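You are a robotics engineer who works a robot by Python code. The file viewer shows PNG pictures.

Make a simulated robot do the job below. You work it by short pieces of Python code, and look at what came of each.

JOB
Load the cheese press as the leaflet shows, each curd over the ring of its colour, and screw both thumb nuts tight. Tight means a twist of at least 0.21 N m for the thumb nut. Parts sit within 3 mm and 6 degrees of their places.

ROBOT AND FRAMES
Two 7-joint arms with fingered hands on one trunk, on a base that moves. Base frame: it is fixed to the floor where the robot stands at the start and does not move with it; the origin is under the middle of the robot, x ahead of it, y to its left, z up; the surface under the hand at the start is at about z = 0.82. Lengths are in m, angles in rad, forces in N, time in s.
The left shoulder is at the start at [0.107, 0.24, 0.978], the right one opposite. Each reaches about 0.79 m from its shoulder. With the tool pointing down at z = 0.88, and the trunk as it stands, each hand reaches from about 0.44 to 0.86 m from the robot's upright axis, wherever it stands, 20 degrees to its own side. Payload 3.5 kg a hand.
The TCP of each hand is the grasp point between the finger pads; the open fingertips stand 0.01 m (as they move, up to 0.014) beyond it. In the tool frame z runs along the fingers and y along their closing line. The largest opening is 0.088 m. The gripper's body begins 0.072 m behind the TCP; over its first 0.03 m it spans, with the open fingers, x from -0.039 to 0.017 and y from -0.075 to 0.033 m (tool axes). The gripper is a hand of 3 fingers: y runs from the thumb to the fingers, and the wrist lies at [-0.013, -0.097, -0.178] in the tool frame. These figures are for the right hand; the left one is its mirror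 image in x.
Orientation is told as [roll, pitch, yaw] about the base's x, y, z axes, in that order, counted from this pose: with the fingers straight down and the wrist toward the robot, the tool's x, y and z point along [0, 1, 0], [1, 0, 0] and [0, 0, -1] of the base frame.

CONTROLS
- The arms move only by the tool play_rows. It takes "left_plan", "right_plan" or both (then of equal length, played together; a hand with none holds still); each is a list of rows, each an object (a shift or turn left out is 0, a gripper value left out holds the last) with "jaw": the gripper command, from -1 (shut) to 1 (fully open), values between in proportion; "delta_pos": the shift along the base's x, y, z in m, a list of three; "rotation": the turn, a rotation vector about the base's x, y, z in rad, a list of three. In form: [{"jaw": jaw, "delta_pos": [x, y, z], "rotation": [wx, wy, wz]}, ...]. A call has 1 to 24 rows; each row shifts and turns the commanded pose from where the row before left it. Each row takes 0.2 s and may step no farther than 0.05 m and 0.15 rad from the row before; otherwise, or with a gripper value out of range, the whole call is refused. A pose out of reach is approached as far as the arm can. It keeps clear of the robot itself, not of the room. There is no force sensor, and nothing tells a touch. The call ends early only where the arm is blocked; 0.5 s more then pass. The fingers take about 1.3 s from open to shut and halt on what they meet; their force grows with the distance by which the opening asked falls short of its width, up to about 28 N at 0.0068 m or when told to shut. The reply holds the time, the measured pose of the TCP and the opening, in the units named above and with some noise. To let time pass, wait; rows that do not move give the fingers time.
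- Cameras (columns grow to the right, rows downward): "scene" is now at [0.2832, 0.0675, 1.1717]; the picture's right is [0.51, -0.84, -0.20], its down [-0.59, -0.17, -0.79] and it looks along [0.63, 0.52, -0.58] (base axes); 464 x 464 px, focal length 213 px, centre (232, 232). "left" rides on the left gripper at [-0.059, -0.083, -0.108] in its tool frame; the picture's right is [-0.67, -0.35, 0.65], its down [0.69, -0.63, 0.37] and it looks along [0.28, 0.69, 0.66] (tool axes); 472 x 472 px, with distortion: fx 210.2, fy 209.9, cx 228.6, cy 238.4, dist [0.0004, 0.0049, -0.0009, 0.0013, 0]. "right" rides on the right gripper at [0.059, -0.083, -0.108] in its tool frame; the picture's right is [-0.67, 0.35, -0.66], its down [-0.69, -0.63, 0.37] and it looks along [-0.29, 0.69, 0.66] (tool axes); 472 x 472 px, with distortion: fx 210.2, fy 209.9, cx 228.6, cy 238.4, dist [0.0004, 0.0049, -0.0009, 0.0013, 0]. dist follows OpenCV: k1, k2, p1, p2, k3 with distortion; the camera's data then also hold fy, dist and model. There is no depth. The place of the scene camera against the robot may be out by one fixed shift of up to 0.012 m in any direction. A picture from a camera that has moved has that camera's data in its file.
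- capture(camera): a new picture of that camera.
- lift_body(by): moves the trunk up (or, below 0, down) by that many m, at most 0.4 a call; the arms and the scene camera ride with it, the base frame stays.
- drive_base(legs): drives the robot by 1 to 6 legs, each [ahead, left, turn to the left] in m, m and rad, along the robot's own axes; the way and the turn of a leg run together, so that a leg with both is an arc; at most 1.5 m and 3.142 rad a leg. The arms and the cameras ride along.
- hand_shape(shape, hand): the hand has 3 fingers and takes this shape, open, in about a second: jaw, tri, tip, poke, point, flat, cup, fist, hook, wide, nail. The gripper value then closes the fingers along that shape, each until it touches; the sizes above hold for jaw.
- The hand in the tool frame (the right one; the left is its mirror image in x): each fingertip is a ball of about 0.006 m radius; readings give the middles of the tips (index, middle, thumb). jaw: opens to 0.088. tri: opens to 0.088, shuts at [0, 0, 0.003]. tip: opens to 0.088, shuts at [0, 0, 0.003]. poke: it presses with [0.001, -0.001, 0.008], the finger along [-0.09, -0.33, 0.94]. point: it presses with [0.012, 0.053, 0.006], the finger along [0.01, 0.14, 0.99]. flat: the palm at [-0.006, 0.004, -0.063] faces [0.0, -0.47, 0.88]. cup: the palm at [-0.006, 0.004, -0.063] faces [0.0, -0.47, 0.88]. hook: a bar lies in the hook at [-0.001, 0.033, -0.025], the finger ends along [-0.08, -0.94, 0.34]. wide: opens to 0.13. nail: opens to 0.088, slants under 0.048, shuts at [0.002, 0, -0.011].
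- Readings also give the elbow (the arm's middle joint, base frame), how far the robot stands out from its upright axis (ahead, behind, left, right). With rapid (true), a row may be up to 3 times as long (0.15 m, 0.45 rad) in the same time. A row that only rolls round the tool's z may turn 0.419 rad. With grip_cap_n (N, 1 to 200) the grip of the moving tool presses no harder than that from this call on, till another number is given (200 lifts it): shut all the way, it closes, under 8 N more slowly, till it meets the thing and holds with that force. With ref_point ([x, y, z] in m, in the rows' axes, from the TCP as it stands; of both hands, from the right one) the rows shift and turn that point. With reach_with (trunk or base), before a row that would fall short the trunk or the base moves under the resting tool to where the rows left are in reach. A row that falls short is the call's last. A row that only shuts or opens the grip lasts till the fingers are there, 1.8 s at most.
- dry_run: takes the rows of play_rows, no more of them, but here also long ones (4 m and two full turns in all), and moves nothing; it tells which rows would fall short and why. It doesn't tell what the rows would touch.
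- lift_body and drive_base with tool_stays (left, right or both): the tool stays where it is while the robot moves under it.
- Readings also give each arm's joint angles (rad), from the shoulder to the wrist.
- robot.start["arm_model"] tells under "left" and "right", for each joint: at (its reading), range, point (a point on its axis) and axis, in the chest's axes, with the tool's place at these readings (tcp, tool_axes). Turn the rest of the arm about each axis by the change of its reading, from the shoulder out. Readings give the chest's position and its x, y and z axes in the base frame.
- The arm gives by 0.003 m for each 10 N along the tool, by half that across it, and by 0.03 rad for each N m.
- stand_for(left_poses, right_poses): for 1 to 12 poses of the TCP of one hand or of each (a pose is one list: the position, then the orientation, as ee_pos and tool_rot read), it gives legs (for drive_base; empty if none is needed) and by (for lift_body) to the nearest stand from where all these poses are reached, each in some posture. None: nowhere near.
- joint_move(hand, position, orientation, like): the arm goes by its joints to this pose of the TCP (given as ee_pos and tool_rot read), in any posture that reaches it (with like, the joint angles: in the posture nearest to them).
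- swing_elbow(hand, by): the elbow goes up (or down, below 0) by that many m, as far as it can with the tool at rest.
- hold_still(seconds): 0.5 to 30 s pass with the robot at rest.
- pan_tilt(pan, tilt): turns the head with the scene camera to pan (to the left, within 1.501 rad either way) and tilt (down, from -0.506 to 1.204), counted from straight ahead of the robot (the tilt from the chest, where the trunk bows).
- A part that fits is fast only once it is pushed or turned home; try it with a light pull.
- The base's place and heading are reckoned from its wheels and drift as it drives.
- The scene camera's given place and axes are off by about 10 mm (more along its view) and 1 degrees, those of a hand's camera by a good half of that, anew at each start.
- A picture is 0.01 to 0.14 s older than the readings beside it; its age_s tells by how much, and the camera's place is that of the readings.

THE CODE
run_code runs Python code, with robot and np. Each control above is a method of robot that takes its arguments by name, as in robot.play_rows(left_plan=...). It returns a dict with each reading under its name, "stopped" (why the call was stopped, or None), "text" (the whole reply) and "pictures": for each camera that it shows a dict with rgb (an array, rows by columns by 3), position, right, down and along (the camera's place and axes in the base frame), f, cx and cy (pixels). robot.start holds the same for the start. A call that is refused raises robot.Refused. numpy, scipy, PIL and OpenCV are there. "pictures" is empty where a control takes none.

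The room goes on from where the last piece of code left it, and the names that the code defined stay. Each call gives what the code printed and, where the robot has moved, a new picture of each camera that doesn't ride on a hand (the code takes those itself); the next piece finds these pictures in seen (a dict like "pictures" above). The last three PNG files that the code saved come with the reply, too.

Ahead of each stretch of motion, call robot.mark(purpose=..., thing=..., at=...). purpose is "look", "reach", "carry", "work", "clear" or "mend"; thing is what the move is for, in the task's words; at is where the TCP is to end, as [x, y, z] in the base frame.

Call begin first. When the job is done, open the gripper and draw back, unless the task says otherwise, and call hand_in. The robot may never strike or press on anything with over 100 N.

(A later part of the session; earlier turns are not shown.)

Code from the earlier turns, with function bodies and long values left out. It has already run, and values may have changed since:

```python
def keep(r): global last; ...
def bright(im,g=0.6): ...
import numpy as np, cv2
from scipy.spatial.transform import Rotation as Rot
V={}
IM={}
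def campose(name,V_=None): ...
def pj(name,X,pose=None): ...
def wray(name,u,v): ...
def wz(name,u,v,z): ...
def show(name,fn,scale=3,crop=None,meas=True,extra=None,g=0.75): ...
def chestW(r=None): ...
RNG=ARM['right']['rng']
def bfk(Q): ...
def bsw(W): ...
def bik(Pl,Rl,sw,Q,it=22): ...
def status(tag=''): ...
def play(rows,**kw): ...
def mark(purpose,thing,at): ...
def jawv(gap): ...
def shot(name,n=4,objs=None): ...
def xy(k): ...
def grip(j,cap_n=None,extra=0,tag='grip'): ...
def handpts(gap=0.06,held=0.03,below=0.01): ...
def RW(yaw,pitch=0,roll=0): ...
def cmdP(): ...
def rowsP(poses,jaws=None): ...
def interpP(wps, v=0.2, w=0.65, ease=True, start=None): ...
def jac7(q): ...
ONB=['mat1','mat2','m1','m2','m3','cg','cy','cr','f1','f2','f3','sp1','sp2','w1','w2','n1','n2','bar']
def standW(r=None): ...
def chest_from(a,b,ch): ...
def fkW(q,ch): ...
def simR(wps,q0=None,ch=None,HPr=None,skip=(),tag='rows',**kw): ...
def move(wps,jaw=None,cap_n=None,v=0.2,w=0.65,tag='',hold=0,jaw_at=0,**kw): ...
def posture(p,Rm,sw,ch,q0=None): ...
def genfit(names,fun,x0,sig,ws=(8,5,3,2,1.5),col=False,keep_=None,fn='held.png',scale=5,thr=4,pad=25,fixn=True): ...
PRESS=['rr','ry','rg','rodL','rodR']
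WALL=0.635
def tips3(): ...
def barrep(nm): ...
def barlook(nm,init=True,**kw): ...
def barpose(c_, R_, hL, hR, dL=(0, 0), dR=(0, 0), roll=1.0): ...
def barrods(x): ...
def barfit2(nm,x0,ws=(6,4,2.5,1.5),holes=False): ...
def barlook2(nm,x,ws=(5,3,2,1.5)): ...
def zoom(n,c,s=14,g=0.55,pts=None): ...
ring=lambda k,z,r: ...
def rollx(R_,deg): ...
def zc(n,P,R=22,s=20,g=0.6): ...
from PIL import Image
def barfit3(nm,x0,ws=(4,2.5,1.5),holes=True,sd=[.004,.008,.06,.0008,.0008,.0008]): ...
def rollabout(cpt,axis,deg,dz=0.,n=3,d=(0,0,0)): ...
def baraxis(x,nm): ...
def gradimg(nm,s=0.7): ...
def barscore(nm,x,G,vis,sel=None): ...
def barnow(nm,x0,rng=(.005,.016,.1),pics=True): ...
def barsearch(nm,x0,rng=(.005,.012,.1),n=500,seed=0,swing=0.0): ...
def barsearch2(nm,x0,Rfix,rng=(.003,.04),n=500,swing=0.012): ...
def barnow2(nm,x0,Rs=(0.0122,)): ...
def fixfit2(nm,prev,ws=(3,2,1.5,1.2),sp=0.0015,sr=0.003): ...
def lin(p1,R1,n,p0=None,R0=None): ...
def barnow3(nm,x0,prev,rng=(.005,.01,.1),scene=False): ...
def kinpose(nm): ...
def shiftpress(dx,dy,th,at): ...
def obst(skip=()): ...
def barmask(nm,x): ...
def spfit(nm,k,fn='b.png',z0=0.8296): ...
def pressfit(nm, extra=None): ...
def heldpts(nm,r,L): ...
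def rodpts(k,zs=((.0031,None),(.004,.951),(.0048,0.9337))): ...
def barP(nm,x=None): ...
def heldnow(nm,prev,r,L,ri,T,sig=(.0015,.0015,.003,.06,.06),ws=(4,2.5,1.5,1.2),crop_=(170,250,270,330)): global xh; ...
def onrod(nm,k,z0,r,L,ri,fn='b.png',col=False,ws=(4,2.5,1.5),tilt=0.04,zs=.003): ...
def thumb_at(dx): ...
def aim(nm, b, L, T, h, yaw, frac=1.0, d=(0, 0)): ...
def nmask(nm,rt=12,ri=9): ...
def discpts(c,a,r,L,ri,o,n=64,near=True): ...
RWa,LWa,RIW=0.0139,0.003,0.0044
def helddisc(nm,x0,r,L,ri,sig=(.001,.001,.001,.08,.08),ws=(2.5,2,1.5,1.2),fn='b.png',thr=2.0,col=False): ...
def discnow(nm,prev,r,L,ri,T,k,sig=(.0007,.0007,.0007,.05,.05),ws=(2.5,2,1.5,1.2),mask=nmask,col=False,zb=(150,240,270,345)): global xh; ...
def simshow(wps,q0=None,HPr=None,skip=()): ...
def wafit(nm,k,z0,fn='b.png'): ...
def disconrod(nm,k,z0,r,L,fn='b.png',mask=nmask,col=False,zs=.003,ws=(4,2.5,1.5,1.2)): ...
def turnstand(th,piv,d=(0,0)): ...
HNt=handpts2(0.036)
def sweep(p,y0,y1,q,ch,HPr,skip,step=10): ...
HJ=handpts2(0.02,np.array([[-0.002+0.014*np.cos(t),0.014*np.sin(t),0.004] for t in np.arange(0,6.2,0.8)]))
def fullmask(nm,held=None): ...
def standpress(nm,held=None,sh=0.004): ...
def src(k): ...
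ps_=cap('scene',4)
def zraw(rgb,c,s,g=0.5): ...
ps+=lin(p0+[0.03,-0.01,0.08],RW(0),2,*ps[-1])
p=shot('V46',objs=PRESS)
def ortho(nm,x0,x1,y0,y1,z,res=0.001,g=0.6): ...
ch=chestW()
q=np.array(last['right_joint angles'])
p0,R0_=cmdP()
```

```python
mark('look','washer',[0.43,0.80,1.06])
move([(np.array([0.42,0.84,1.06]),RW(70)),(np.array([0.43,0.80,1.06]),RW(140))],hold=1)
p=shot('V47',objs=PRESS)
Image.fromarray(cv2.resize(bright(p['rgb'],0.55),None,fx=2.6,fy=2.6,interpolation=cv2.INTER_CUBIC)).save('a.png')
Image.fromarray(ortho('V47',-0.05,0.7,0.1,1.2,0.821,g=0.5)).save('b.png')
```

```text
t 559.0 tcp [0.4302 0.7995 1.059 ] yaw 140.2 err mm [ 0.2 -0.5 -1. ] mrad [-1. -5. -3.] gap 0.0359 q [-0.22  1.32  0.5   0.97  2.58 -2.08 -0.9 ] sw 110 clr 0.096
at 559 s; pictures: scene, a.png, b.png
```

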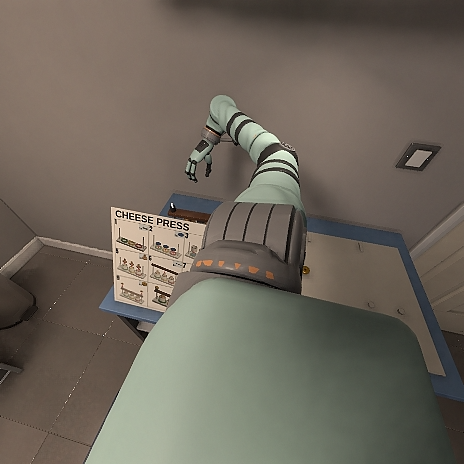

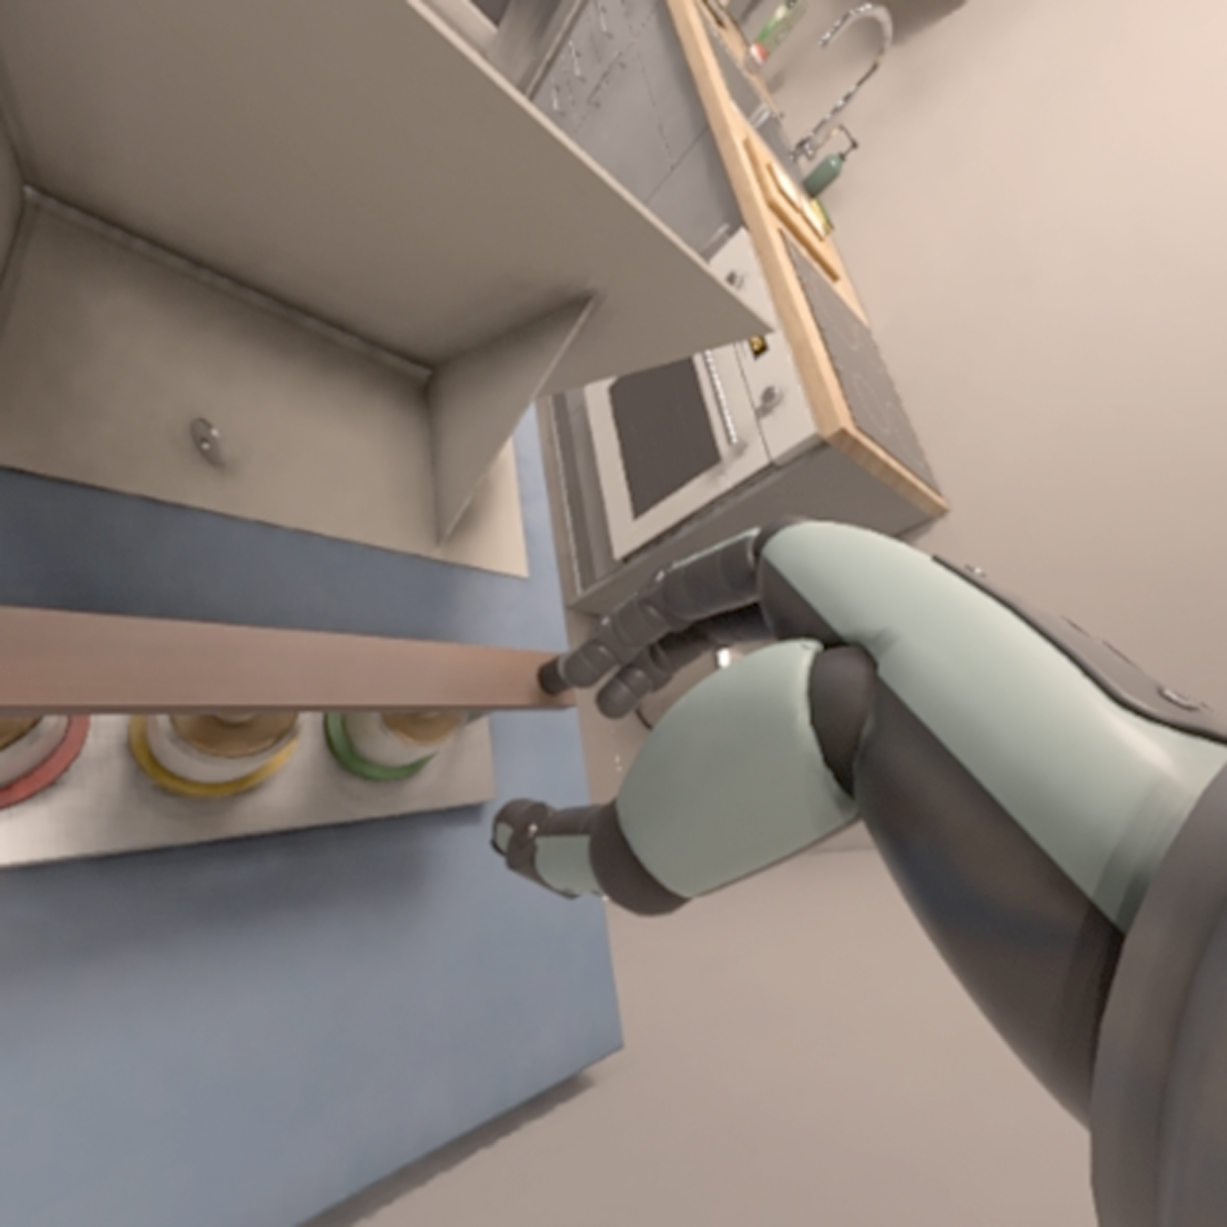

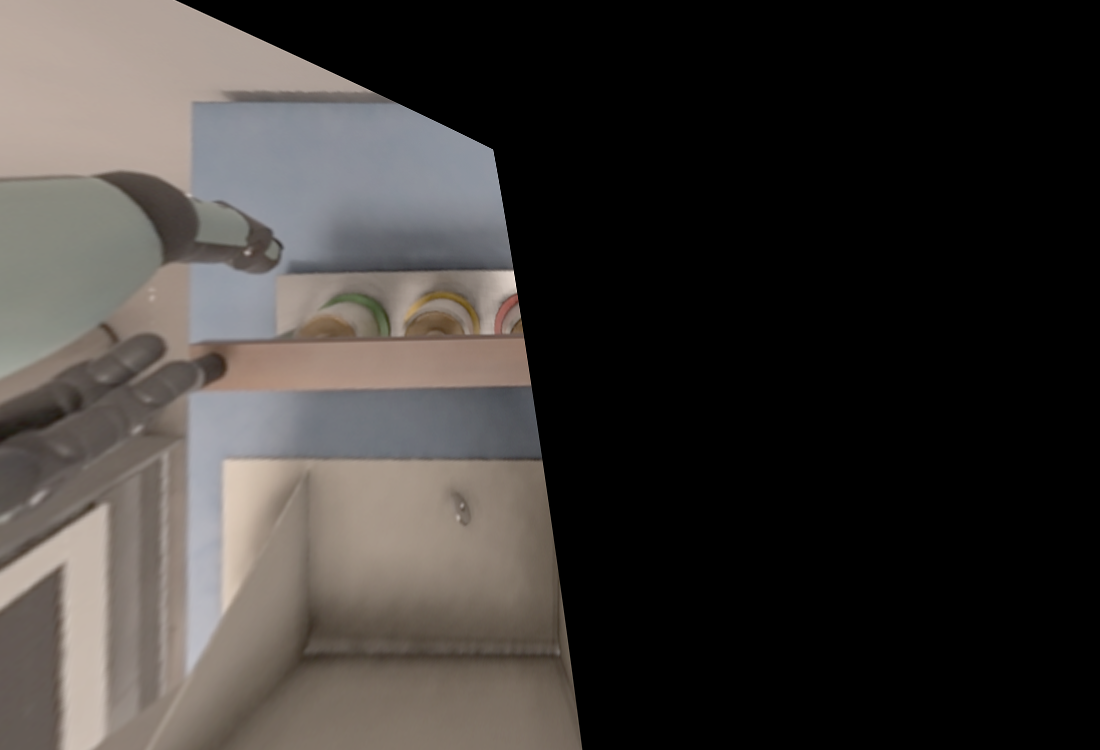

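```python
p2=shot('V48',objs=PRESS)
Image.fromarray(np.hstack([zraw(p['rgb'],(60,150,100,190),14,0.5),zraw(p2['rgb'],(60,150,100,190),14,0.5)])).save('a.png')
print(wz('V48',79.5,169.5,0.825),wz('V48',79.5,169.5,0.838))
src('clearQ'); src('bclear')
```

```text
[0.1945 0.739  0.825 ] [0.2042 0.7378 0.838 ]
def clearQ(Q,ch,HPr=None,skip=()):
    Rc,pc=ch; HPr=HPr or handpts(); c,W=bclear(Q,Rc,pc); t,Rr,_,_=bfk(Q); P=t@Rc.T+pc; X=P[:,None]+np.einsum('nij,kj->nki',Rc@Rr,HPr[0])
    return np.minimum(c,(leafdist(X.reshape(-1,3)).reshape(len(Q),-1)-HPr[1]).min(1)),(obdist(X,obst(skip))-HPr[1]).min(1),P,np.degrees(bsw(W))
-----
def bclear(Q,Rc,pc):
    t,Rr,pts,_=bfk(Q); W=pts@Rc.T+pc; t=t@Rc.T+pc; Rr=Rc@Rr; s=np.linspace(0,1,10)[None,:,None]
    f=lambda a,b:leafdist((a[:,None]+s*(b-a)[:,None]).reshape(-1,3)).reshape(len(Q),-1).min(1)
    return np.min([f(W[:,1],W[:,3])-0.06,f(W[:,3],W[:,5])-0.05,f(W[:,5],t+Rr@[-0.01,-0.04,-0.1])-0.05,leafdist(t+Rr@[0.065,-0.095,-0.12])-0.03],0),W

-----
at 559 s; pictures: a.png
```

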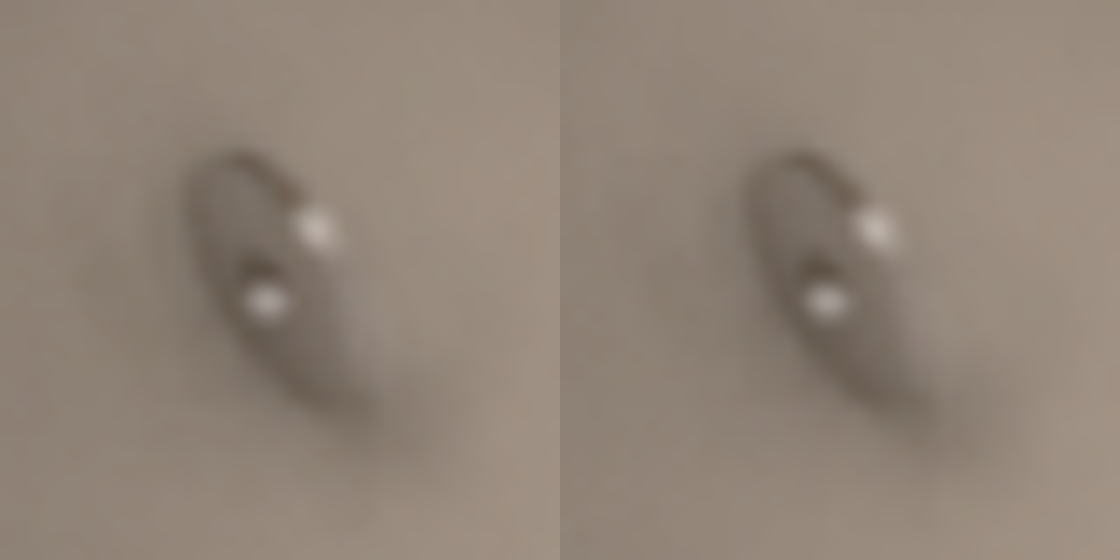

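```python
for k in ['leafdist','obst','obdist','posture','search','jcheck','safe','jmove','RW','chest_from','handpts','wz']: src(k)
print(chestW(), [ (k,len(globals()[k][0])) for k in ('HO','HW','HJ','HNt')], RNG)
print({k:round(v,4) for k,v in V.items() if 'leaf' in k or k.startswith('lf')})
```

```text
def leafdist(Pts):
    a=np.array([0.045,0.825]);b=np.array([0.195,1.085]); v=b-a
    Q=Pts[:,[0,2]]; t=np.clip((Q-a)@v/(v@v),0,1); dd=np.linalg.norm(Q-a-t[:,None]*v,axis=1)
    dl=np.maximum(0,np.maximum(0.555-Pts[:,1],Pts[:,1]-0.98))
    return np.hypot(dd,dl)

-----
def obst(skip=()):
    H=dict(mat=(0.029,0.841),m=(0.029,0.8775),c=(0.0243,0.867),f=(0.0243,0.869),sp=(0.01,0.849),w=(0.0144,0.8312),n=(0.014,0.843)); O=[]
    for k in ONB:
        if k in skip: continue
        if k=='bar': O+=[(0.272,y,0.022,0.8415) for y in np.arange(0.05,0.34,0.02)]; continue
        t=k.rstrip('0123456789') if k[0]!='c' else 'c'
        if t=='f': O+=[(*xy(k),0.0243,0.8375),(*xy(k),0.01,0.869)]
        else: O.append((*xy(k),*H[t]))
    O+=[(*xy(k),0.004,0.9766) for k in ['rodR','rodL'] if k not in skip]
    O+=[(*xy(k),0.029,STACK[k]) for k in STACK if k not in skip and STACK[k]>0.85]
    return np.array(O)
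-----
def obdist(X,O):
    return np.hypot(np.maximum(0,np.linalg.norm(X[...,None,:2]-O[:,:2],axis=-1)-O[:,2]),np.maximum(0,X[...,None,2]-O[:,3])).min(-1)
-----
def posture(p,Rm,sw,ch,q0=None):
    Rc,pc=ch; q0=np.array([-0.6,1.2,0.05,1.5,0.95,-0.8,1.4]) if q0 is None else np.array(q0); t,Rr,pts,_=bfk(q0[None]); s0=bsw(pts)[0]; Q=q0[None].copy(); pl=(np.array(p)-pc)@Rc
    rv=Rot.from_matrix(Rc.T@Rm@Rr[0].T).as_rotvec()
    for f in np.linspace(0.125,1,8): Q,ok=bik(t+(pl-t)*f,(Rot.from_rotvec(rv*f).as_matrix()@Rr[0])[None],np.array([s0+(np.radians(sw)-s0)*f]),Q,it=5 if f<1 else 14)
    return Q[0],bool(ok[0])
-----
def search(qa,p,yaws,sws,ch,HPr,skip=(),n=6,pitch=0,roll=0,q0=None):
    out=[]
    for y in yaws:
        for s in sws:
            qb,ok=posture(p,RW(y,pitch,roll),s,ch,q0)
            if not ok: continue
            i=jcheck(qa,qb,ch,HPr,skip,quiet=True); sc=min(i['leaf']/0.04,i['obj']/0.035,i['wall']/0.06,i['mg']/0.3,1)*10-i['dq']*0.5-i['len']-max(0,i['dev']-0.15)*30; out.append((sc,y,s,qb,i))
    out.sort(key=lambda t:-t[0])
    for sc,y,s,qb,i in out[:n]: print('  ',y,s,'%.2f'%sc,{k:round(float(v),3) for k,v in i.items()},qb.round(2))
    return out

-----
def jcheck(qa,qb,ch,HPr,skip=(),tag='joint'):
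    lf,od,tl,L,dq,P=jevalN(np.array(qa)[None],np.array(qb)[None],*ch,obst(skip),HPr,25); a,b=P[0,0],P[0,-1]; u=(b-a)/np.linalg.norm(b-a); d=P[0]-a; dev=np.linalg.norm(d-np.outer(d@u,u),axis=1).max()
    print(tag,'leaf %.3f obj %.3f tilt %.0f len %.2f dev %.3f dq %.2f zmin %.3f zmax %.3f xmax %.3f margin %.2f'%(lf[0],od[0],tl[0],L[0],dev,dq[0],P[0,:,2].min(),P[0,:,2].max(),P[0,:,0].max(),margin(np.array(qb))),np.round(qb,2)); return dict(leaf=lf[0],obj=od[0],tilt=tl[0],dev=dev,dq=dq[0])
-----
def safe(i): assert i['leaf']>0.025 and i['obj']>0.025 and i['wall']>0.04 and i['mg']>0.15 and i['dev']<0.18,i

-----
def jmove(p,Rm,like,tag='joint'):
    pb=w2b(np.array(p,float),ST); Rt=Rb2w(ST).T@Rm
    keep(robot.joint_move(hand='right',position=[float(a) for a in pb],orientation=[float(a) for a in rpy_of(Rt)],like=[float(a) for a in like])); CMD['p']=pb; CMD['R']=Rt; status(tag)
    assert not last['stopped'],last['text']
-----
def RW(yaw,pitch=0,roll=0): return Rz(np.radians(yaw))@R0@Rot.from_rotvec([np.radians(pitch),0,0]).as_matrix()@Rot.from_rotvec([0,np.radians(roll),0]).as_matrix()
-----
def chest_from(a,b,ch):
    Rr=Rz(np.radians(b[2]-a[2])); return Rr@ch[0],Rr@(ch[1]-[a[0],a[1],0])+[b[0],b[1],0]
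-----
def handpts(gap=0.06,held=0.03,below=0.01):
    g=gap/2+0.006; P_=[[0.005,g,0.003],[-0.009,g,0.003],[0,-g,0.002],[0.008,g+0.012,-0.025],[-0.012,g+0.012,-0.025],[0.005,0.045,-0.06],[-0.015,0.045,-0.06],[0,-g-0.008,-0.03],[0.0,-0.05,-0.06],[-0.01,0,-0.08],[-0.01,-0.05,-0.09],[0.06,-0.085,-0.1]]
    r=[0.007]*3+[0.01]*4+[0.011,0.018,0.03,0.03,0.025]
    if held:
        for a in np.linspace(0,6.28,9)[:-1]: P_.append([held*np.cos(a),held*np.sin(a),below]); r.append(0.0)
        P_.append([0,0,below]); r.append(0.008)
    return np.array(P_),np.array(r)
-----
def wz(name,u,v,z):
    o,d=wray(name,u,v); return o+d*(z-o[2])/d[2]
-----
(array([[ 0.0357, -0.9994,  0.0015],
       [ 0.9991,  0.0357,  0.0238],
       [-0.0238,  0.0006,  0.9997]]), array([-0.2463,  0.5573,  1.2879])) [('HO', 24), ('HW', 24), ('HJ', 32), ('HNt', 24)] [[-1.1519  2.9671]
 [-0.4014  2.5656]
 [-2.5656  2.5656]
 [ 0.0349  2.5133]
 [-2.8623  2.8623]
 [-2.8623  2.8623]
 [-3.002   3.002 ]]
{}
at 559 s; pictures: none, as the robot has not moved
```

```python
nm='V48'; fullmask(nm); 
f=lambda u,v:((u+.5)/2.6-.5,(v+.5)/2.6-.5)
for k,uv in dict(corner=(528,576),gfoot=(440,543),gbaseL=(430,372),gbaseR=(26,190),edge0=(0,467)).items(): print(k,wz(nm,*f(*uv),0.824))
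yg=wz(nm,*f(440,543),0.824)[1]
o,d=wray(nm,*f(595,293)); print('gtop',o+d*(yg-o[1])/d[1])
yc=wz(nm,*f(528,576),0.824)[1]
o,d=wray(nm,*f(772,330)); c_=o+d*(yc-o[1])/d[1]; print('leaf top',c_)
o,d=wray(nm,*f(408,0)); print('leaf top R',o+d*(c_[2]-o[2])/d[2])
print(campose(nm)[0])
an=np.linspace(0,1,20)[:,None]
show(nm,'a.png',scale=2.6,extra=np.vstack([np.array([0.195,0.555,1.085])+an*[0,0.425,0],np.array([0.045,0.555,0.825])+an*[0,0.425,0],np.array([0.045,0.98,0.825])+an*[0.15,0,0.26]]))
IM[nm]['mask']=None
xw=genfit([nm],lambda x,o:discpts(np.r_[x[:2],x[2]],[np.cos(x[3]),np.sin(x[3]),x[4]],RWa,LWa,None,o),[0.2042,0.7378,0.838,np.radians(100),0],[.003,.003,.0007,.3,.02],ws=(3,2,1.5,1.2),fn='b.png',thr=1.5)
print(np.degrees(xw[3]))
```

```text
corner [0.2413 0.9749 0.824 ]
gfoot [0.2283 0.8927 0.824 ]
gbaseL [0.0526 0.8938 0.824 ]
gbaseR [0.053  0.6421 0.824 ]
edge0 [0.2431 0.6588 0.824 ]
gtop [0.169  0.8927 1.0261]
leaf top [0.201  0.9749 1.0831]
leaf top R [0.1973 0.7564 1.0831]
[0.4526 0.709  1.1697]
fit [ 0.2036  0.7383  0.838   1.9434 -0.0003] sd [0.0008 0.0002 0.0007 0.0234 0.0145] n 70 res 0.38
111.349053448128
at 559 s; pictures: a.png, b.png
```

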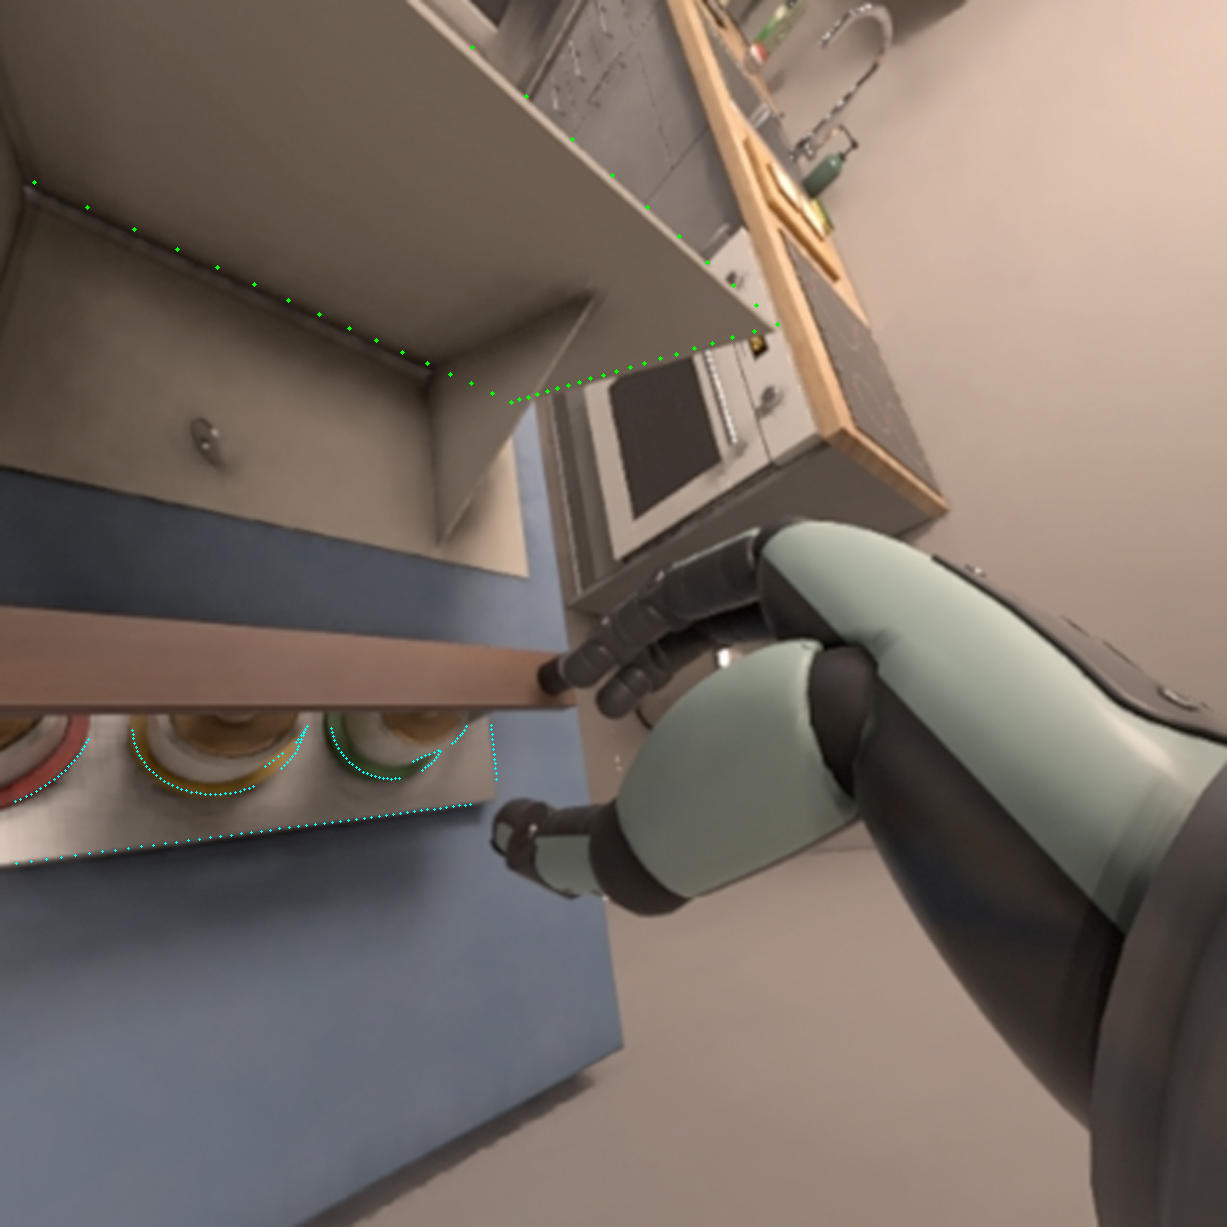

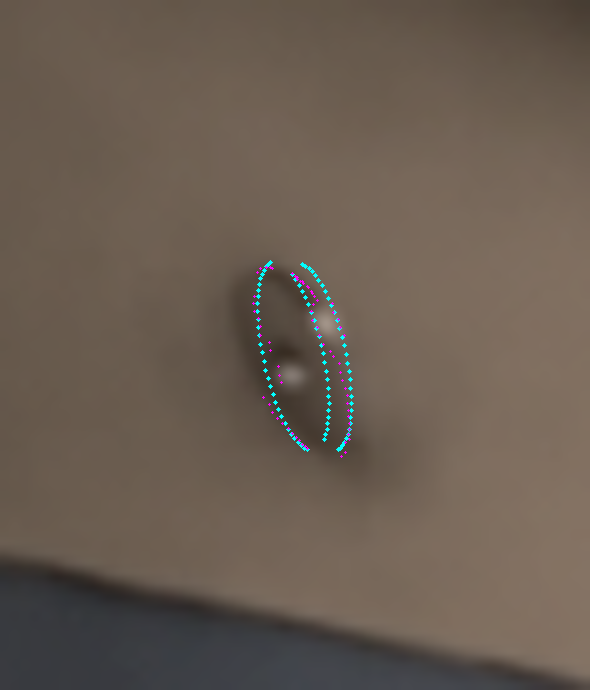

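```python
ims=[]
for a0 in (45,60,120,135):
    xw=genfit(['V47','V48'],lambda x,o:discpts(np.r_[x[:2],x[2]],[np.cos(x[3]),np.sin(x[3]),x[4]],RWa,LWa,None,o),[0.2042,0.7378,0.838,np.radians(a0),0],[.003,.003,.0007,.15,.02],ws=(2,1.5,1.2),fn='b.png',thr=1.5,pad=8)
    print(a0,np.degrees(xw[3])); ims.append(np.array(Image.open('b.png').resize((300,380))))
Image.fromarray(np.hstack(ims)).save('b.png')
```

```text
fit [0.2086 0.736  0.8378 0.8509 0.0065] sd [0.0006 0.0003 0.0007 0.0253 0.0157] n 125 res 0.48
45 48.75572648529254
fit [ 0.2065  0.7382  0.8379  1.0583 -0.    ] sd [0.0008 0.0003 0.0007 0.0222 0.0146] n 143 res 0.41
60 60.635052053987714
fit [ 0.2049  0.738   0.838   2.211  -0.0019] sd [0.0006 0.0002 0.0007 0.0199 0.0132] n 146 res 0.1
120 126.6828056497853
fit [ 0.2049  0.738   0.838   2.2172 -0.0007] sd [0.0006 0.0002 0.0007 0.0206 0.0132] n 147 res 0.11
135 127.03431204563897
at 559 s; pictures: b.png
```

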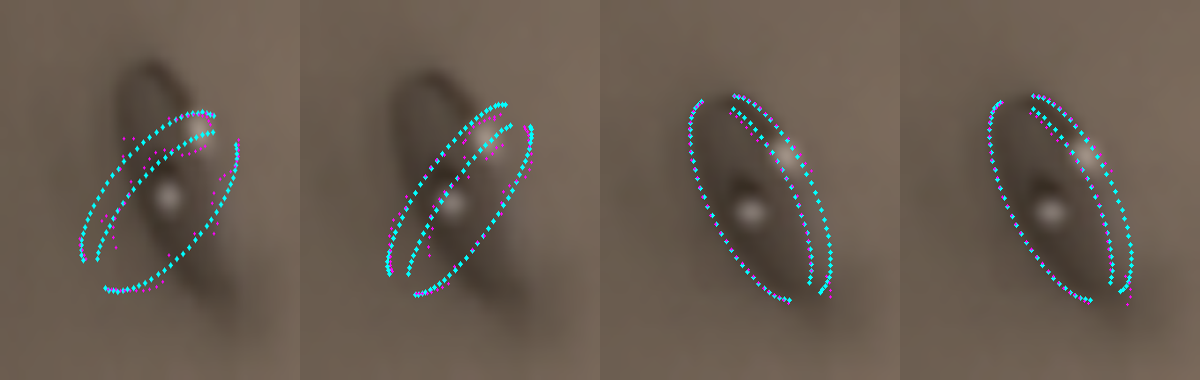

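```python
code='''
def boxd(X,lo,hi): return np.linalg.norm(np.maximum(0,np.maximum(np.array(lo)-X,X-np.array(hi))),axis=-1)
def segd2(Q,a,b):
    a=np.array(a);b=np.array(b);v=b-a; t=np.clip((Q-a)@v/(v@v),0,1); return np.linalg.norm(Q-a-t[...,None]*v,axis=-1)
def cyld(X,c,r,z): return np.hypot(np.maximum(0,np.linalg.norm(X[...,:2]-c,axis=-1)-r),np.maximum(0,X[...,2]-z))
def envd(X,skip=()):
    Q=X[...,[0,2]]; D={}
    D['leaf']=np.hypot(np.maximum(0,segd2(Q,(0.047,0.824),(0.197,1.084))-0.003),np.maximum(0,np.maximum(0.555-X[...,1],X[...,1]-0.98)))
    A,B,C=np.array([(0.053,0.824),(0.232,0.824),(0.169,1.03)]); cr=lambda a,b:(b-a)[0]*(Q-a)[...,1]-(b-a)[1]*(Q-a)[...,0]
    ins=(cr(A,B)>0)&(cr(B,C)>0)&(cr(C,A)>0); dt=np.where(ins,0,np.minimum(np.minimum(segd2(Q,A,B),segd2(Q,B,C)),segd2(Q,C,A)))
    D['gus']=np.hypot(dt,np.maximum(0,np.minimum(abs(X[...,1]-0.641),abs(X[...,1]-0.894))-0.003))
    D['press']=np.minimum(np.minimum(boxd(X,(0.315,0.59,0.8),(0.436,0.92,0.836)),boxd(X,(0.343,0.64,0.8),(0.408,0.875,0.88))),boxd(X,(0.356,0.598,0.8),(0.395,0.915,0.936)))
    for k in ('rodL','rodR'):
        if k not in skip: D[k]=np.minimum(cyld(X,xy(k),0.004,0.977),cyld(X,xy(k),0.0145,0.959))
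    D['wall']=WALL-X[...,0]
    if 'table' not in skip: D['table']=boxd(X,(0.0,-0.3,0.7),(0.62,1.012,0.83))
    for k in ONB:
        if k not in skip: D[k]=cyld(X,xy(k),0.015,0.844)
    return D
def armpts(Q,ch,HPr):
    Rc,pc=ch; t,Rr,pts,_=bfk(Q); W=pts@Rc.T+pc; t=t@Rc.T+pc; Rr=Rc@Rr; s=np.linspace(0,1,9)[None,:,None]; seg=lambda a,b:a[:,None]+s*(b-a)[:,None]
    X=np.concatenate([seg(W[:,1],W[:,3]),seg(W[:,3],W[:,5]),seg(W[:,5],t+Rr@[-0.01,-0.045,-0.105]),(t+Rr@[0.065,-0.095,-0.12])[:,None],t[:,None]+np.einsum('nij,kj->nki',Rr,HPr[0])],1)
    r=np.r_[[0.06]*9,[0.05]*9,np.linspace(0.05,0.04,9),0.03,HPr[1]]; return X,r,W,t,Rr
def clearE(Q,ch,HPr,skip=()):
    X,r,W,t,Rr=armpts(np.atleast_2d(Q),ch,HPr); D=envd(X,skip); return {k:(v-r).min(1) for k,v in D.items()},np.degrees(bsw(W))
def cstr(D): return ' '.join(f'{k} {v.min():.3f}' for k,v in D.items() if v.min()<0.07)
'''
exec(code); open('lib30.py','w').write(code)
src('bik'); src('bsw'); print(HJ[0].round(3),HJ[1])
ch=chestW(); q=np.array(last['right_joint angles']); print(cstr(clearE(q,ch,HJ)[0]))
X,r,W,t,Rr=armpts(q[None],ch,HJ); print(W[0].round(3))
```

```text
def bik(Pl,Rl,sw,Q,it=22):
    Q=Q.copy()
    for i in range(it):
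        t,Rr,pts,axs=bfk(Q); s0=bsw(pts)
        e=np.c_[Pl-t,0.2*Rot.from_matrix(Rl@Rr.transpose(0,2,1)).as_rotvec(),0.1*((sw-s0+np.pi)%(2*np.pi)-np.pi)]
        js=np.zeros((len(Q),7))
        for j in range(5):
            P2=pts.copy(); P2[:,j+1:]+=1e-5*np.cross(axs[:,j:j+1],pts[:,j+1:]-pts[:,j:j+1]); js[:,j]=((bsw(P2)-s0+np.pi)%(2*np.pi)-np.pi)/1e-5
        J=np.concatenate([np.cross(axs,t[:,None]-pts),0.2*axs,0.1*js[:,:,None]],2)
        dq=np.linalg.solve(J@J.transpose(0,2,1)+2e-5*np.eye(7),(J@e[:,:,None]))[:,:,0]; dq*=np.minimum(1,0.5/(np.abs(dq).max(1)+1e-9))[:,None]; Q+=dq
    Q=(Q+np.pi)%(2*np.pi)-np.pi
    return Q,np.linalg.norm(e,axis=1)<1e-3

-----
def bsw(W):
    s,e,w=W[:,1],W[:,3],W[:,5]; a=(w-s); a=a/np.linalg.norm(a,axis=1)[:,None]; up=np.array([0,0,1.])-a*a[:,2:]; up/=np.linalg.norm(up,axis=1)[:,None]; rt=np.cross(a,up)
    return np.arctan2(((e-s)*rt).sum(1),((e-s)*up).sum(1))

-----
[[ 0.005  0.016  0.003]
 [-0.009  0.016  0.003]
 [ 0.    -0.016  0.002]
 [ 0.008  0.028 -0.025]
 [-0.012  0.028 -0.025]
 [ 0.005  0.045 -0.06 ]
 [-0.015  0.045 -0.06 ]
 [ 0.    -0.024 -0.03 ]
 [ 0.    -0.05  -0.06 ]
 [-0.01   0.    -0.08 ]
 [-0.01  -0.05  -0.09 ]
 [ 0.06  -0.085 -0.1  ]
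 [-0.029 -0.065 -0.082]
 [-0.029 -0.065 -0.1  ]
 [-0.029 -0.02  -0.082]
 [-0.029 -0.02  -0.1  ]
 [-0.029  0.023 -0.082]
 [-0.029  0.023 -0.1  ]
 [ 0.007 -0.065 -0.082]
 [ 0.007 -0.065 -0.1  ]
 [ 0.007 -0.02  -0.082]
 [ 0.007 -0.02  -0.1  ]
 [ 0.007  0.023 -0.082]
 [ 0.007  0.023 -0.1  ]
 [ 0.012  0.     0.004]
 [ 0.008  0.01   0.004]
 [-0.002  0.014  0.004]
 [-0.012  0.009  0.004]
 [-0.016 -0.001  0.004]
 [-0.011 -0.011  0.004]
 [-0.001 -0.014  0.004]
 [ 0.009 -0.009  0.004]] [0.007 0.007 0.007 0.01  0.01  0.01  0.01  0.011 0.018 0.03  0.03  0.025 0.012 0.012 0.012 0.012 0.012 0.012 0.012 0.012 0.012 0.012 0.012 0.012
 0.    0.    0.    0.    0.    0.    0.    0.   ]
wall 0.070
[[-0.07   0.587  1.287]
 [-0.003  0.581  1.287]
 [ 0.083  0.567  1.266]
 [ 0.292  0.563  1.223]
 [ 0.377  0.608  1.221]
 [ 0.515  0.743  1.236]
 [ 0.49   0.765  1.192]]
at 559 s; pictures: none, as the robot has not moved
```

```python
Wc=np.array([0.2049,0.738,0.838]); a0=standW(); ch0=chestW(); qn=np.array(last['right_joint angles'])
HP0=(HJ[0][:24],HJ[1][:24])
def batchpost(Ps,Rs,sws,ch,q0,n=8):
    Rc,pc=ch; N=len(Ps); t,Rr,pts,_=bfk(np.array(q0)[None]); s0=bsw(pts)[0]; Q=np.tile(q0,(N,1)); pl=(np.array(Ps)-pc)@Rc
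    rv=Rot.from_matrix(Rc.T@np.array(Rs)@Rr[0].T).as_rotvec(); sws=np.radians(sws)
    for f in np.linspace(1/n,1,n): Q,ok=bik(t+(pl-t)*f,Rot.from_rotvec(rv*f).as_matrix()@Rr[0],s0+(sws-s0)*f,Q,it=5 if f<1 else 14)
    return Q,ok
def margins(Q): return np.minimum(Q-RNG[:,0],RNG[:,1]-Q).min(1)
import itertools,time
t0=time.time(); RES=[]
for sy in (0.58,0.45,0.33,0.2):
  for dz in (0,):
    ch=chest_from(a0,[a0[0],sy,a0[2]],ch0); ch=(ch[0],ch[1]+[0,0,dz])
    C=list(itertools.product((120,127,135),(-15,-7,0,7,15),(-30,-20,-10,0,10,20,30),(60,75,90,105,120,135,150,165)))
    Rs=[RW(y,p_,r_) for y,p_,r_,s in C]; Ps=[Wc+[0,0,0.008] for _ in C]
    Q,ok=batchpost(Ps,Rs,[c[3] for c in C],ch,qn); D,sw=clearE(Q,ch,HP0,('table',)); cl=np.min(list(D.values()),0); mg=margins(Q)
    sc=np.where(ok,np.minimum(cl,mg*0.15),-1); ix=np.argsort(-sc)[:5]; print('stand',sy,dz,ok.sum())
    for i in ix: print('   ',C[i],round(sc[i],3),cstr({k:v[i] for k,v in D.items()}),'mg %.2f'%mg[i],Q[i].round(2))
print(time.time()-t0)
```

```text
stand 0.58 0 835
    (135, 15, 30, 75) 0.033 leaf 0.048 gus 0.052 press 0.033 mg 0.57 [-0.29  1.26 -0.33  1.55  2.29 -1.28 -0.6 ]
    (135, 15, 30, 60) 0.033 leaf 0.051 gus 0.052 press 0.033 mg 0.41 [-0.14  1.42 -0.65  1.56  2.46 -1.08 -0.76]
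    (135, 15, 20, 60) 0.032 leaf 0.038 gus 0.032 press 0.055 mg 0.63 [-0.28  1.45 -0.52  1.7   2.23 -0.89 -0.77]
    (135, 15, 20, 75) 0.032 leaf 0.038 gus 0.032 press 0.055 mg 0.74 [-0.41  1.27 -0.23  1.7   2.08 -1.11 -0.62]
    (135, 7, 20, 75) 0.032 leaf 0.045 gus 0.032 press 0.039 mg 0.61 [-0.46  1.24 -0.18  1.64  2.25 -1.11 -0.84]
stand 0.45 0 840
    (135, 15, 30, 75) 0.033 leaf 0.042 gus 0.052 press 0.033 mg 0.37 [ 0.36  1.22 -0.88  1.18  2.49 -1.32 -0.6 ]
    (135, 15, 20, 75) 0.032 leaf 0.037 gus 0.032 press 0.055 mg 0.59 [ 0.27  1.28 -0.81  1.38  2.28 -1.12 -0.61]
    (135, 15, 20, 60) 0.032 leaf 0.038 gus 0.032 press 0.055 mg 0.38 [ 0.51  1.37 -1.23  1.39  2.48 -0.94 -0.78]
    (135, 7, 20, 75) 0.032 leaf 0.046 gus 0.032 press 0.039 mg 0.44 [ 0.19  1.27 -0.74  1.34  2.43 -1.1  -0.82]
    (135, 7, 20, 90) 0.032 leaf 0.034 gus 0.032 press 0.039 rodR 0.070 mg 0.62 [ 0.06  1.14 -0.43  1.33  2.24 -1.28 -0.68]
stand 0.33 0 784
    (135, -7, 10, 90) 0.022 leaf 0.024 gus 0.022 press 0.027 rodR 0.039 mg 0.33 [ 0.41  1.04 -0.7   0.95  2.53 -1.14 -1.12]
    (127, 7, 20, 75) 0.021 leaf 0.021 gus 0.022 press 0.040 mg 0.23 [ 0.66  1.07 -1.11  0.86  2.63 -1.14 -0.8 ]
    (120, 15, 20, 60) 0.02 leaf 0.022 gus 0.020 press 0.053 mg 0.14 [ 0.84  1.12 -1.48  0.93  2.72 -0.98 -0.67]
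    (120, 15, 20, 75) 0.019 leaf 0.019 gus 0.020 press 0.053 mg 0.41 [ 0.69  1.09 -1.14  0.93  2.45 -1.09 -0.53]
    (135, -7, 10, 105) 0.018 leaf 0.018 gus 0.022 press 0.027 rodR 0.038 mg 0.55 [ 0.34  0.94 -0.42  0.95  2.31 -1.27 -1.01]
stand 0.2 0 392
    (135, -15, -10, 120) 0.006 leaf 0.006 gus 0.009 press 0.036 rodR 0.030 mg 0.40 [ 0.66  0.71 -0.41  0.44  2.3  -1.05 -1.54]
    (135, -15, -10, 105) 0.006 leaf 0.006 gus 0.009 press 0.036 rodR 0.030 mg 0.30 [ 0.69  0.76 -0.67  0.44  2.57 -0.99 -1.6 ]
    (127, -15, -10, 60) 0.005 leaf 0.007 gus 0.005 press 0.049 rodR 0.045 mg 0.06 [ 0.84  0.95 -1.52  0.72 -2.81 -0.6  -1.95]
    (127, -15, -10, 105) 0.005 leaf 0.017 gus 0.005 press 0.049 rodR 0.045 mg 0.49 [ 0.57  0.82 -0.63  0.71  2.37 -0.73 -1.43]
    (127, -15, -10, 150) 0.005 leaf 0.011 gus 0.005 press 0.049 rodR 0.045 mg 0.67 [ 0.51  0.57  0.14  0.71  1.66 -1.05 -1.25]
2.3640172481536865
at 559 s; pictures: none, as the robot has not moved
```

```python
T=np.r_[xy('rodL'),V['tip_z']]
HS=handpts(0.004,0); HS=(np.vstack([HS[0],HJ[0][12:24]]),np.r_[HS[1],HJ[1][12:24]])
qp=np.array([-0.41,1.27,-0.23,1.7,2.08,-1.11,-0.62])
for sy in (0.58,0.7,0.45):
    ch=chest_from(a0,[a0[0],sy,a0[2]],ch0); print('stand',sy)
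    for phi in range(0,360,15):
        best=[]
        for q0 in (qp,np.array([-0.14,1.51,0.03,1.71,1.42,-1.83,2.26]),np.array([-0.2,1.3,0,1.5,0,-1,0.])):
            C=list(itertools.product((phi,),(80,90),range(30,181,15)))
            Rs=[RW(y+180,p_,0) for y,p_,s in C]; Ps=[T+[0,0,-0.004]-R_@[-0.002,0,0.013] for R_ in Rs]
            Q,ok=batchpost(Ps,Rs,[c[2] for c in C],ch,q0); D,sw=clearE(Q,ch,HS,('table','rodL')); cl=np.min(list(D.values()),0); mg=margins(Q)
            sc=np.where(ok,np.minimum(cl,mg*0.1),-1); i=np.argmax(sc); best.append((sc[i],C[i],cstr({k:v[i] for k,v in D.items()}),mg[i].round(2),Q[i].round(2)))
        b_=max(best,key=lambda t:t[0])
        if b_[0]>0.004: print('  ',*b_)
```

```text
stand 0.58
   0.00702038445184377 (60, 80, 75) leaf 0.030 press 0.007 0.54 [-0.61  1.38  0.03  1.91  0.61 -0.71 -1.71]
   0.012126598386227214 (135, 80, 30) press 0.012 0.28 [ 0.59  1.57 -1.64  0.91 -2.58 -1.34  1.31]
   0.013741309594415432 (150, 80, 120) leaf 0.061 press 0.014 wall 0.069 0.17 [ 0.47  1.14 -0.08  0.21  2.48 -2.13  1.7 ]
   0.018020559629904967 (300, 80, 60) leaf 0.028 press 0.018 0.61 [ 1.06  1.01 -1.61  0.65  2.13 -2.01 -0.01]
   0.014982766437619206 (315, 80, 60) leaf 0.015 press 0.019 0.92 [ 1.07  1.16 -1.62  1.06  1.95 -1.9  -0.01]
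stand 0.7
   0.007021966936065242 (60, 80, 75) leaf 0.030 press 0.007 0.09 [-1.07  1.09  0.37  2.06  0.57 -0.55 -2.02]
   0.012122092939574567 (135, 80, 90) leaf 0.065 press 0.012 0.21 [-0.56  1.16  0.37  1.09  2.65 -1.63  1.81]
   0.013723455997661895 (150, 80, 120) leaf 0.027 press 0.014 wall 0.069 0.39 [-0.2   1.05  0.57  0.82  2.47 -2.26  1.94]
   0.016765072210651155 (165, 80, 135) leaf 0.044 press 0.017 wall 0.049 0.23 [ 0.15  1.1   0.55  0.43  2.34 -2.63  1.82]
   0.019069551891721312 (255, 80, 90) leaf 0.057 press 0.019 0.32 [ 0.65  1.12 -0.74  0.51  2.25 -2.54  0.65]
   0.021796423772660153 (270, 80, 90) leaf 0.062 press 0.022 0.3 [ 0.52  1.19 -0.67  0.87  2.2  -2.56  0.66]
   0.019232676476339736 (285, 80, 30) leaf 0.050 press 0.019 0.29 [ 1.31  1.3  -2.28  1.14  2.44 -1.63  0.1 ]
   0.018020276669722675 (300, 80, 45) leaf 0.028 press 0.018 0.63 [ 1.16  1.43 -1.94  1.39  2.09 -1.72  0.17]
   0.014979823452710171 (315, 80, 90) leaf 0.015 press 0.019 0.42 [ 0.18  1.28 -0.48  1.59  1.77 -2.44  0.32]
stand 0.45
   0.007018671717989372 (60, 80, 30) leaf 0.030 press 0.007 0.1 [ 1.49  1.44 -2.46  1.61  0.14 -0.49 -0.57]
at 559 s; pictures: none, as the robot has not moved
```

```python
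print(HNt[0][:12].round(3))
HT=(np.vstack([[[0,0.0075,0.003],[0,-0.0075,0.003],[0.004,0.018,-0.014],[0.008,0.028,-0.03],[-0.012,0.03,-0.03],[-0.01,0.02,-0.005],[0.008,0.025,-0.06],[-0.012,0.025,-0.06],[0,-0.02,-0.02],[0,-0.035,-0.05],[-0.01,0,-0.08],[-0.01,-0.05,-0.09],[0.06,-0.085,-0.1]],HJ[0][12:24]]),np.r_[[0.007,0.008,0.008,0.009,0.01,0.008,0.011,0.011,0.011,0.018,0.03,0.03,0.025],HJ[1][12:24]])
cT=np.array([0.0085,0,0.010])
for dz in (0,):
    ch=(ch0[0],ch0[1]+[0,0,dz]); print('dz',dz)
    for phi in list(range(30,171,10))+list(range(280,341,10)):
        best=[]
        for q0 in (qp,np.array([-0.14,1.51,0.03,1.71,1.42,-1.83,2.26]),np.array([-0.2,1.3,0,1.5,0,-1,0.])):
            C=list(itertools.product((phi,),(80,85,90),(-5,0,5),range(20,181,10)))
            Rs=[Rot.from_rotvec(np.radians(t_)*RW(y+180,p_,0)[:,2]).as_matrix()@RW(y+180,p_,0) for y,p_,t_,s in C]; Ps=[T+[0,0,-0.006]-R_@cT for R_ in Rs]
            Q,ok=batchpost(Ps,Rs,[c[3] for c in C],ch,q0); D,sw=clearE(Q,ch,HT,('table','rodL')); cl=np.min([v*(3 if k=='press' else 1) for k,v in D.items()],0); mg=margins(Q)
            sc=np.where(ok,np.minimum(cl,mg*0.1),-1); i=np.argmax(sc); best.append((sc[i].round(3),C[i],cstr({k:v[i] for k,v in D.items()}),mg[i].round(2),Q[i].round(2)))
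        b_=max(best,key=lambda t:t[0])
        if b_[0]>0.004: print('  ',*b_)
```

```text
[[ 0.005  0.024  0.003]
 [-0.009  0.024  0.003]
 [ 0.    -0.024  0.002]
 [ 0.008  0.036 -0.025]
 [-0.012  0.036 -0.025]
 [ 0.005  0.045 -0.06 ]
 [-0.015  0.045 -0.06 ]
 [ 0.    -0.032 -0.03 ]
 [ 0.    -0.05  -0.06 ]
 [-0.01   0.    -0.08 ]
 [-0.01  -0.05  -0.09 ]
 [ 0.06  -0.085 -0.1  ]]
dz 0
   0.007 (50, 80, 5, 40) leaf 0.007 press 0.010 0.53 [ 0.89  1.78 -1.84  1.99  0.18 -0.76 -0.57]
   0.017 (60, 80, 5, 60) leaf 0.029 press 0.006 0.61 [-0.54  1.59 -0.19  1.91  0.38 -0.57 -1.28]
   0.011 (70, 80, 5, 40) leaf 0.055 press 0.004 0.64 [-0.23  1.82 -0.72  1.87 -0.36 -0.35 -0.6 ]
   0.011 (80, 80, 5, 50) press 0.004 0.48 [-0.67  1.67 -0.17  1.76 -0.48 -0.06 -0.89]
   0.011 (90, 80, 5, 80) press 0.004 0.26 [-0.65  1.28  0.19  1.65  1.95 -0.52  2.75]
   0.007 (100, 80, 5, 120) leaf 0.008 press 0.002 0.3 [-0.39  0.85  0.55  1.54  1.86 -1.27  2.7 ]
   0.007 (110, 80, 5, 30) press 0.002 0.36 [ 0.42  1.78 -1.49  1.42 -2.5  -0.77  1.25]
   0.007 (120, 80, 5, 30) press 0.002 0.28 [ 0.5   1.71 -1.56  1.24 -2.58 -1.    1.33]
   0.007 (130, 80, 5, 20) press 0.002 0.46 [ 0.85  1.6  -2.05  1.04 -2.4  -1.28  1.29]
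   0.007 (140, 80, 5, 130) leaf 0.017 press 0.002 0.59 [ 0.08  1.02  0.46  0.78  2.27 -2.09  2.16]
   0.01 (150, 80, 5, 40) press 0.003 0.21 [ 0.58  1.31 -1.47  0.38 -2.65 -1.92  1.56]
   0.031 (300, 80, 5, 40) leaf 0.031 press 0.011 0.55 [ 1.19  0.98 -2.02  0.63  2.31 -1.8  -0.06]
   0.028 (310, 80, 0, 70) leaf 0.028 press 0.010 0.81 [ 0.97  1.08 -1.38  0.85  1.89 -2.02 -0.03]
   0.019 (320, 80, -5, 40) leaf 0.019 press 0.008 0.48 [ 1.28  1.09 -2.09  1.01  2.12 -1.64 -0.27]
at 559 s; pictures: none, as the robot has not moved
```

```python
code='''
def simQ(wps,q0=None,ch=None):
    ch=ch or chestW(); Rc,pc=ch; q=np.array(last['right_joint angles'] if q0 is None else q0,float); Qs=[]
    for p,Rm in interpP(wps,v=0.06,w=0.25,ease=False,start=fkW(q,ch)):
        for k in range(4):
            t,Rr,J=jac7(q); e=np.r_[(p-pc)@Rc-t,Rot.from_matrix(Rc.T@Rm@Rr.T).as_rotvec()]; Ji=J.T@np.linalg.inv(J@J.T+1e-5*np.eye(6)); dq=Ji@e
            g=np.maximum(0,RNG[:,0]+0.25-q-dq)-np.maximum(0,q+dq-RNG[:,1]+0.25)
            if np.abs(g).max()>0:
                nv=np.linalg.svd(J)[2][-1]; a=np.abs(g)>0; dq=dq+nv*np.clip((g@nv)/((nv[a]**2).sum()+0.003),-0.06,0.06)
            q=q+dq
        Qs.append(q.copy())
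    return np.array(Qs)
def simE(wps,q0=None,HPr=None,skip=(),ch=None):
    q=q0; ch=ch or chestW()
    for w_ in wps:
        Q=simQ([w_],q,ch); D,sw=clearE(Q,ch,HPr,skip); q=Q[-1]; print(np.round(w_[0],3),cstr(D),'| mg %.2f sw %.0f'%(margins(Q).min(),sw[-1]),q.round(2))
    return q
def jE(qa,qb,HPr,skip=(),ch=None):
    ch=ch or chestW(); Q=np.array(qa)+np.linspace(0,1,25)[:,None]*(np.array(qb)-qa); D,sw=clearE(Q,ch,HPr,skip); P=armpts(Q,ch,HPr)[3]; u=P[-1]-P[0]; u/=np.linalg.norm(u)+1e-9; d=P-P[0]
    print('joint',cstr(D),'dev %.3f zmin %.3f dq %.2f mg %.2f sw %.0f'%(np.linalg.norm(d-np.outer(d@u,u),axis=1).max(),P[:,2].min(),np.abs(Q[-1]-Q[0]).max(),margins(Q).min(),sw[-1]),np.round(qb,2)); return D
'''
exec(code); open('lib31.py','w').write(code)
HTo=(HT[0].copy(),HT[1]); HTo[0][[0,2,3,4,5],1]+=0.012; HTo[0][[1,8],1]-=0.012
Rk=RW(132,10,22); Ck=Wc-Rk@cT; print(Ck,Rk.round(2))
A=np.array([0.31,0.76,1.02]); B=Ck+[0.022,0.008,0.04]
for sw in (55,65,75,85):
    qA,ok=posture(A,Rk,sw,ch0,qn); print(sw,ok); jE(qn,qA,HTo); simE([(B,Rk),(Ck,Rk)],qA,HTo,('table',))
print('rows only'); simE([(A,Rk),(B,Rk),(Ck,Rk)],qn,HTo,('table',))
```

```text
[0.2128 0.7466 0.844 ] [[-0.73 -0.66 -0.17]
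 [-0.57  0.73 -0.37]
 [ 0.37 -0.17 -0.91]]
55 True
joint wall 0.070 dev 0.020 zmin 1.020 dq 0.75 mg -0.07 sw 54 [-0.96  1.74  0.32  1.48  2.93 -1.38 -0.9 ]
[0.235 0.755 0.884] leaf 0.055 press 0.037 | mg 0.05 sw 78 [-0.45  1.27 -0.05  1.6   2.3  -1.28 -0.66]
[0.213 0.747 0.844] leaf 0.042 gus 0.043 press 0.033 | mg 0.60 sw 80 [-0.42  1.17 -0.13  1.59  2.18 -1.22 -0.68]
65 True
joint wall 0.070 dev 0.013 zmin 1.020 dq 0.61 mg 0.06 sw 64 [-0.82  1.63  0.31  1.49  2.8  -1.47 -0.77]
[0.235 0.755 0.884] leaf 0.055 press 0.037 | mg 0.18 sw 82 [-0.46  1.22 -0.01  1.6   2.27 -1.34 -0.63]
[0.213 0.747 0.844] leaf 0.037 gus 0.043 press 0.033 | mg 0.63 sw 84 [-0.42  1.13 -0.08  1.59  2.15 -1.28 -0.65]
75 True
joint wall 0.070 dev 0.008 zmin 1.020 dq 0.52 mg 0.16 sw 74 [-0.71  1.52  0.35  1.5   2.7  -1.59 -0.64]
[0.235 0.755 0.884] leaf 0.055 press 0.037 | mg 0.25 sw 86 [-0.45  1.17  0.04  1.6   2.23 -1.4  -0.59]
[0.213 0.747 0.844] leaf 0.029 gus 0.043 press 0.033 | mg 0.66 sw 88 [-0.43  1.08 -0.03  1.59  2.12 -1.34 -0.62]
85 True
joint wall 0.070 dev 0.005 zmin 1.020 dq 0.53 mg 0.24 sw 84 [-0.62  1.41  0.39  1.5   2.62 -1.72 -0.51]
[0.235 0.755 0.884] leaf 0.050 press 0.037 | mg 0.28 sw 90 [-0.45  1.13  0.09  1.6   2.2  -1.46 -0.56]
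[0.213 0.747 0.844] leaf 0.022 gus 0.043 press 0.033 | mg 0.69 sw 92 [-0.43  1.03  0.02  1.59  2.09 -1.4  -0.59]
rows only
[0.31 0.76 1.02]  | mg 0.28 sw 93 [-0.55  1.31  0.44  1.51  2.57 -1.85 -0.4 ]
[0.235 0.755 0.884] leaf 0.028 press 0.037 | mg 0.33 sw 100 [-0.43  1.    0.2   1.6   2.14 -1.63 -0.47]
[0.213 0.747 0.844] leaf 0.001 gus 0.043 press 0.033 | mg 0.73 sw 103 [-0.41  0.9   0.15  1.59  2.03 -1.58 -0.51]
at 559 s; pictures: none, as the robot has not moved
```

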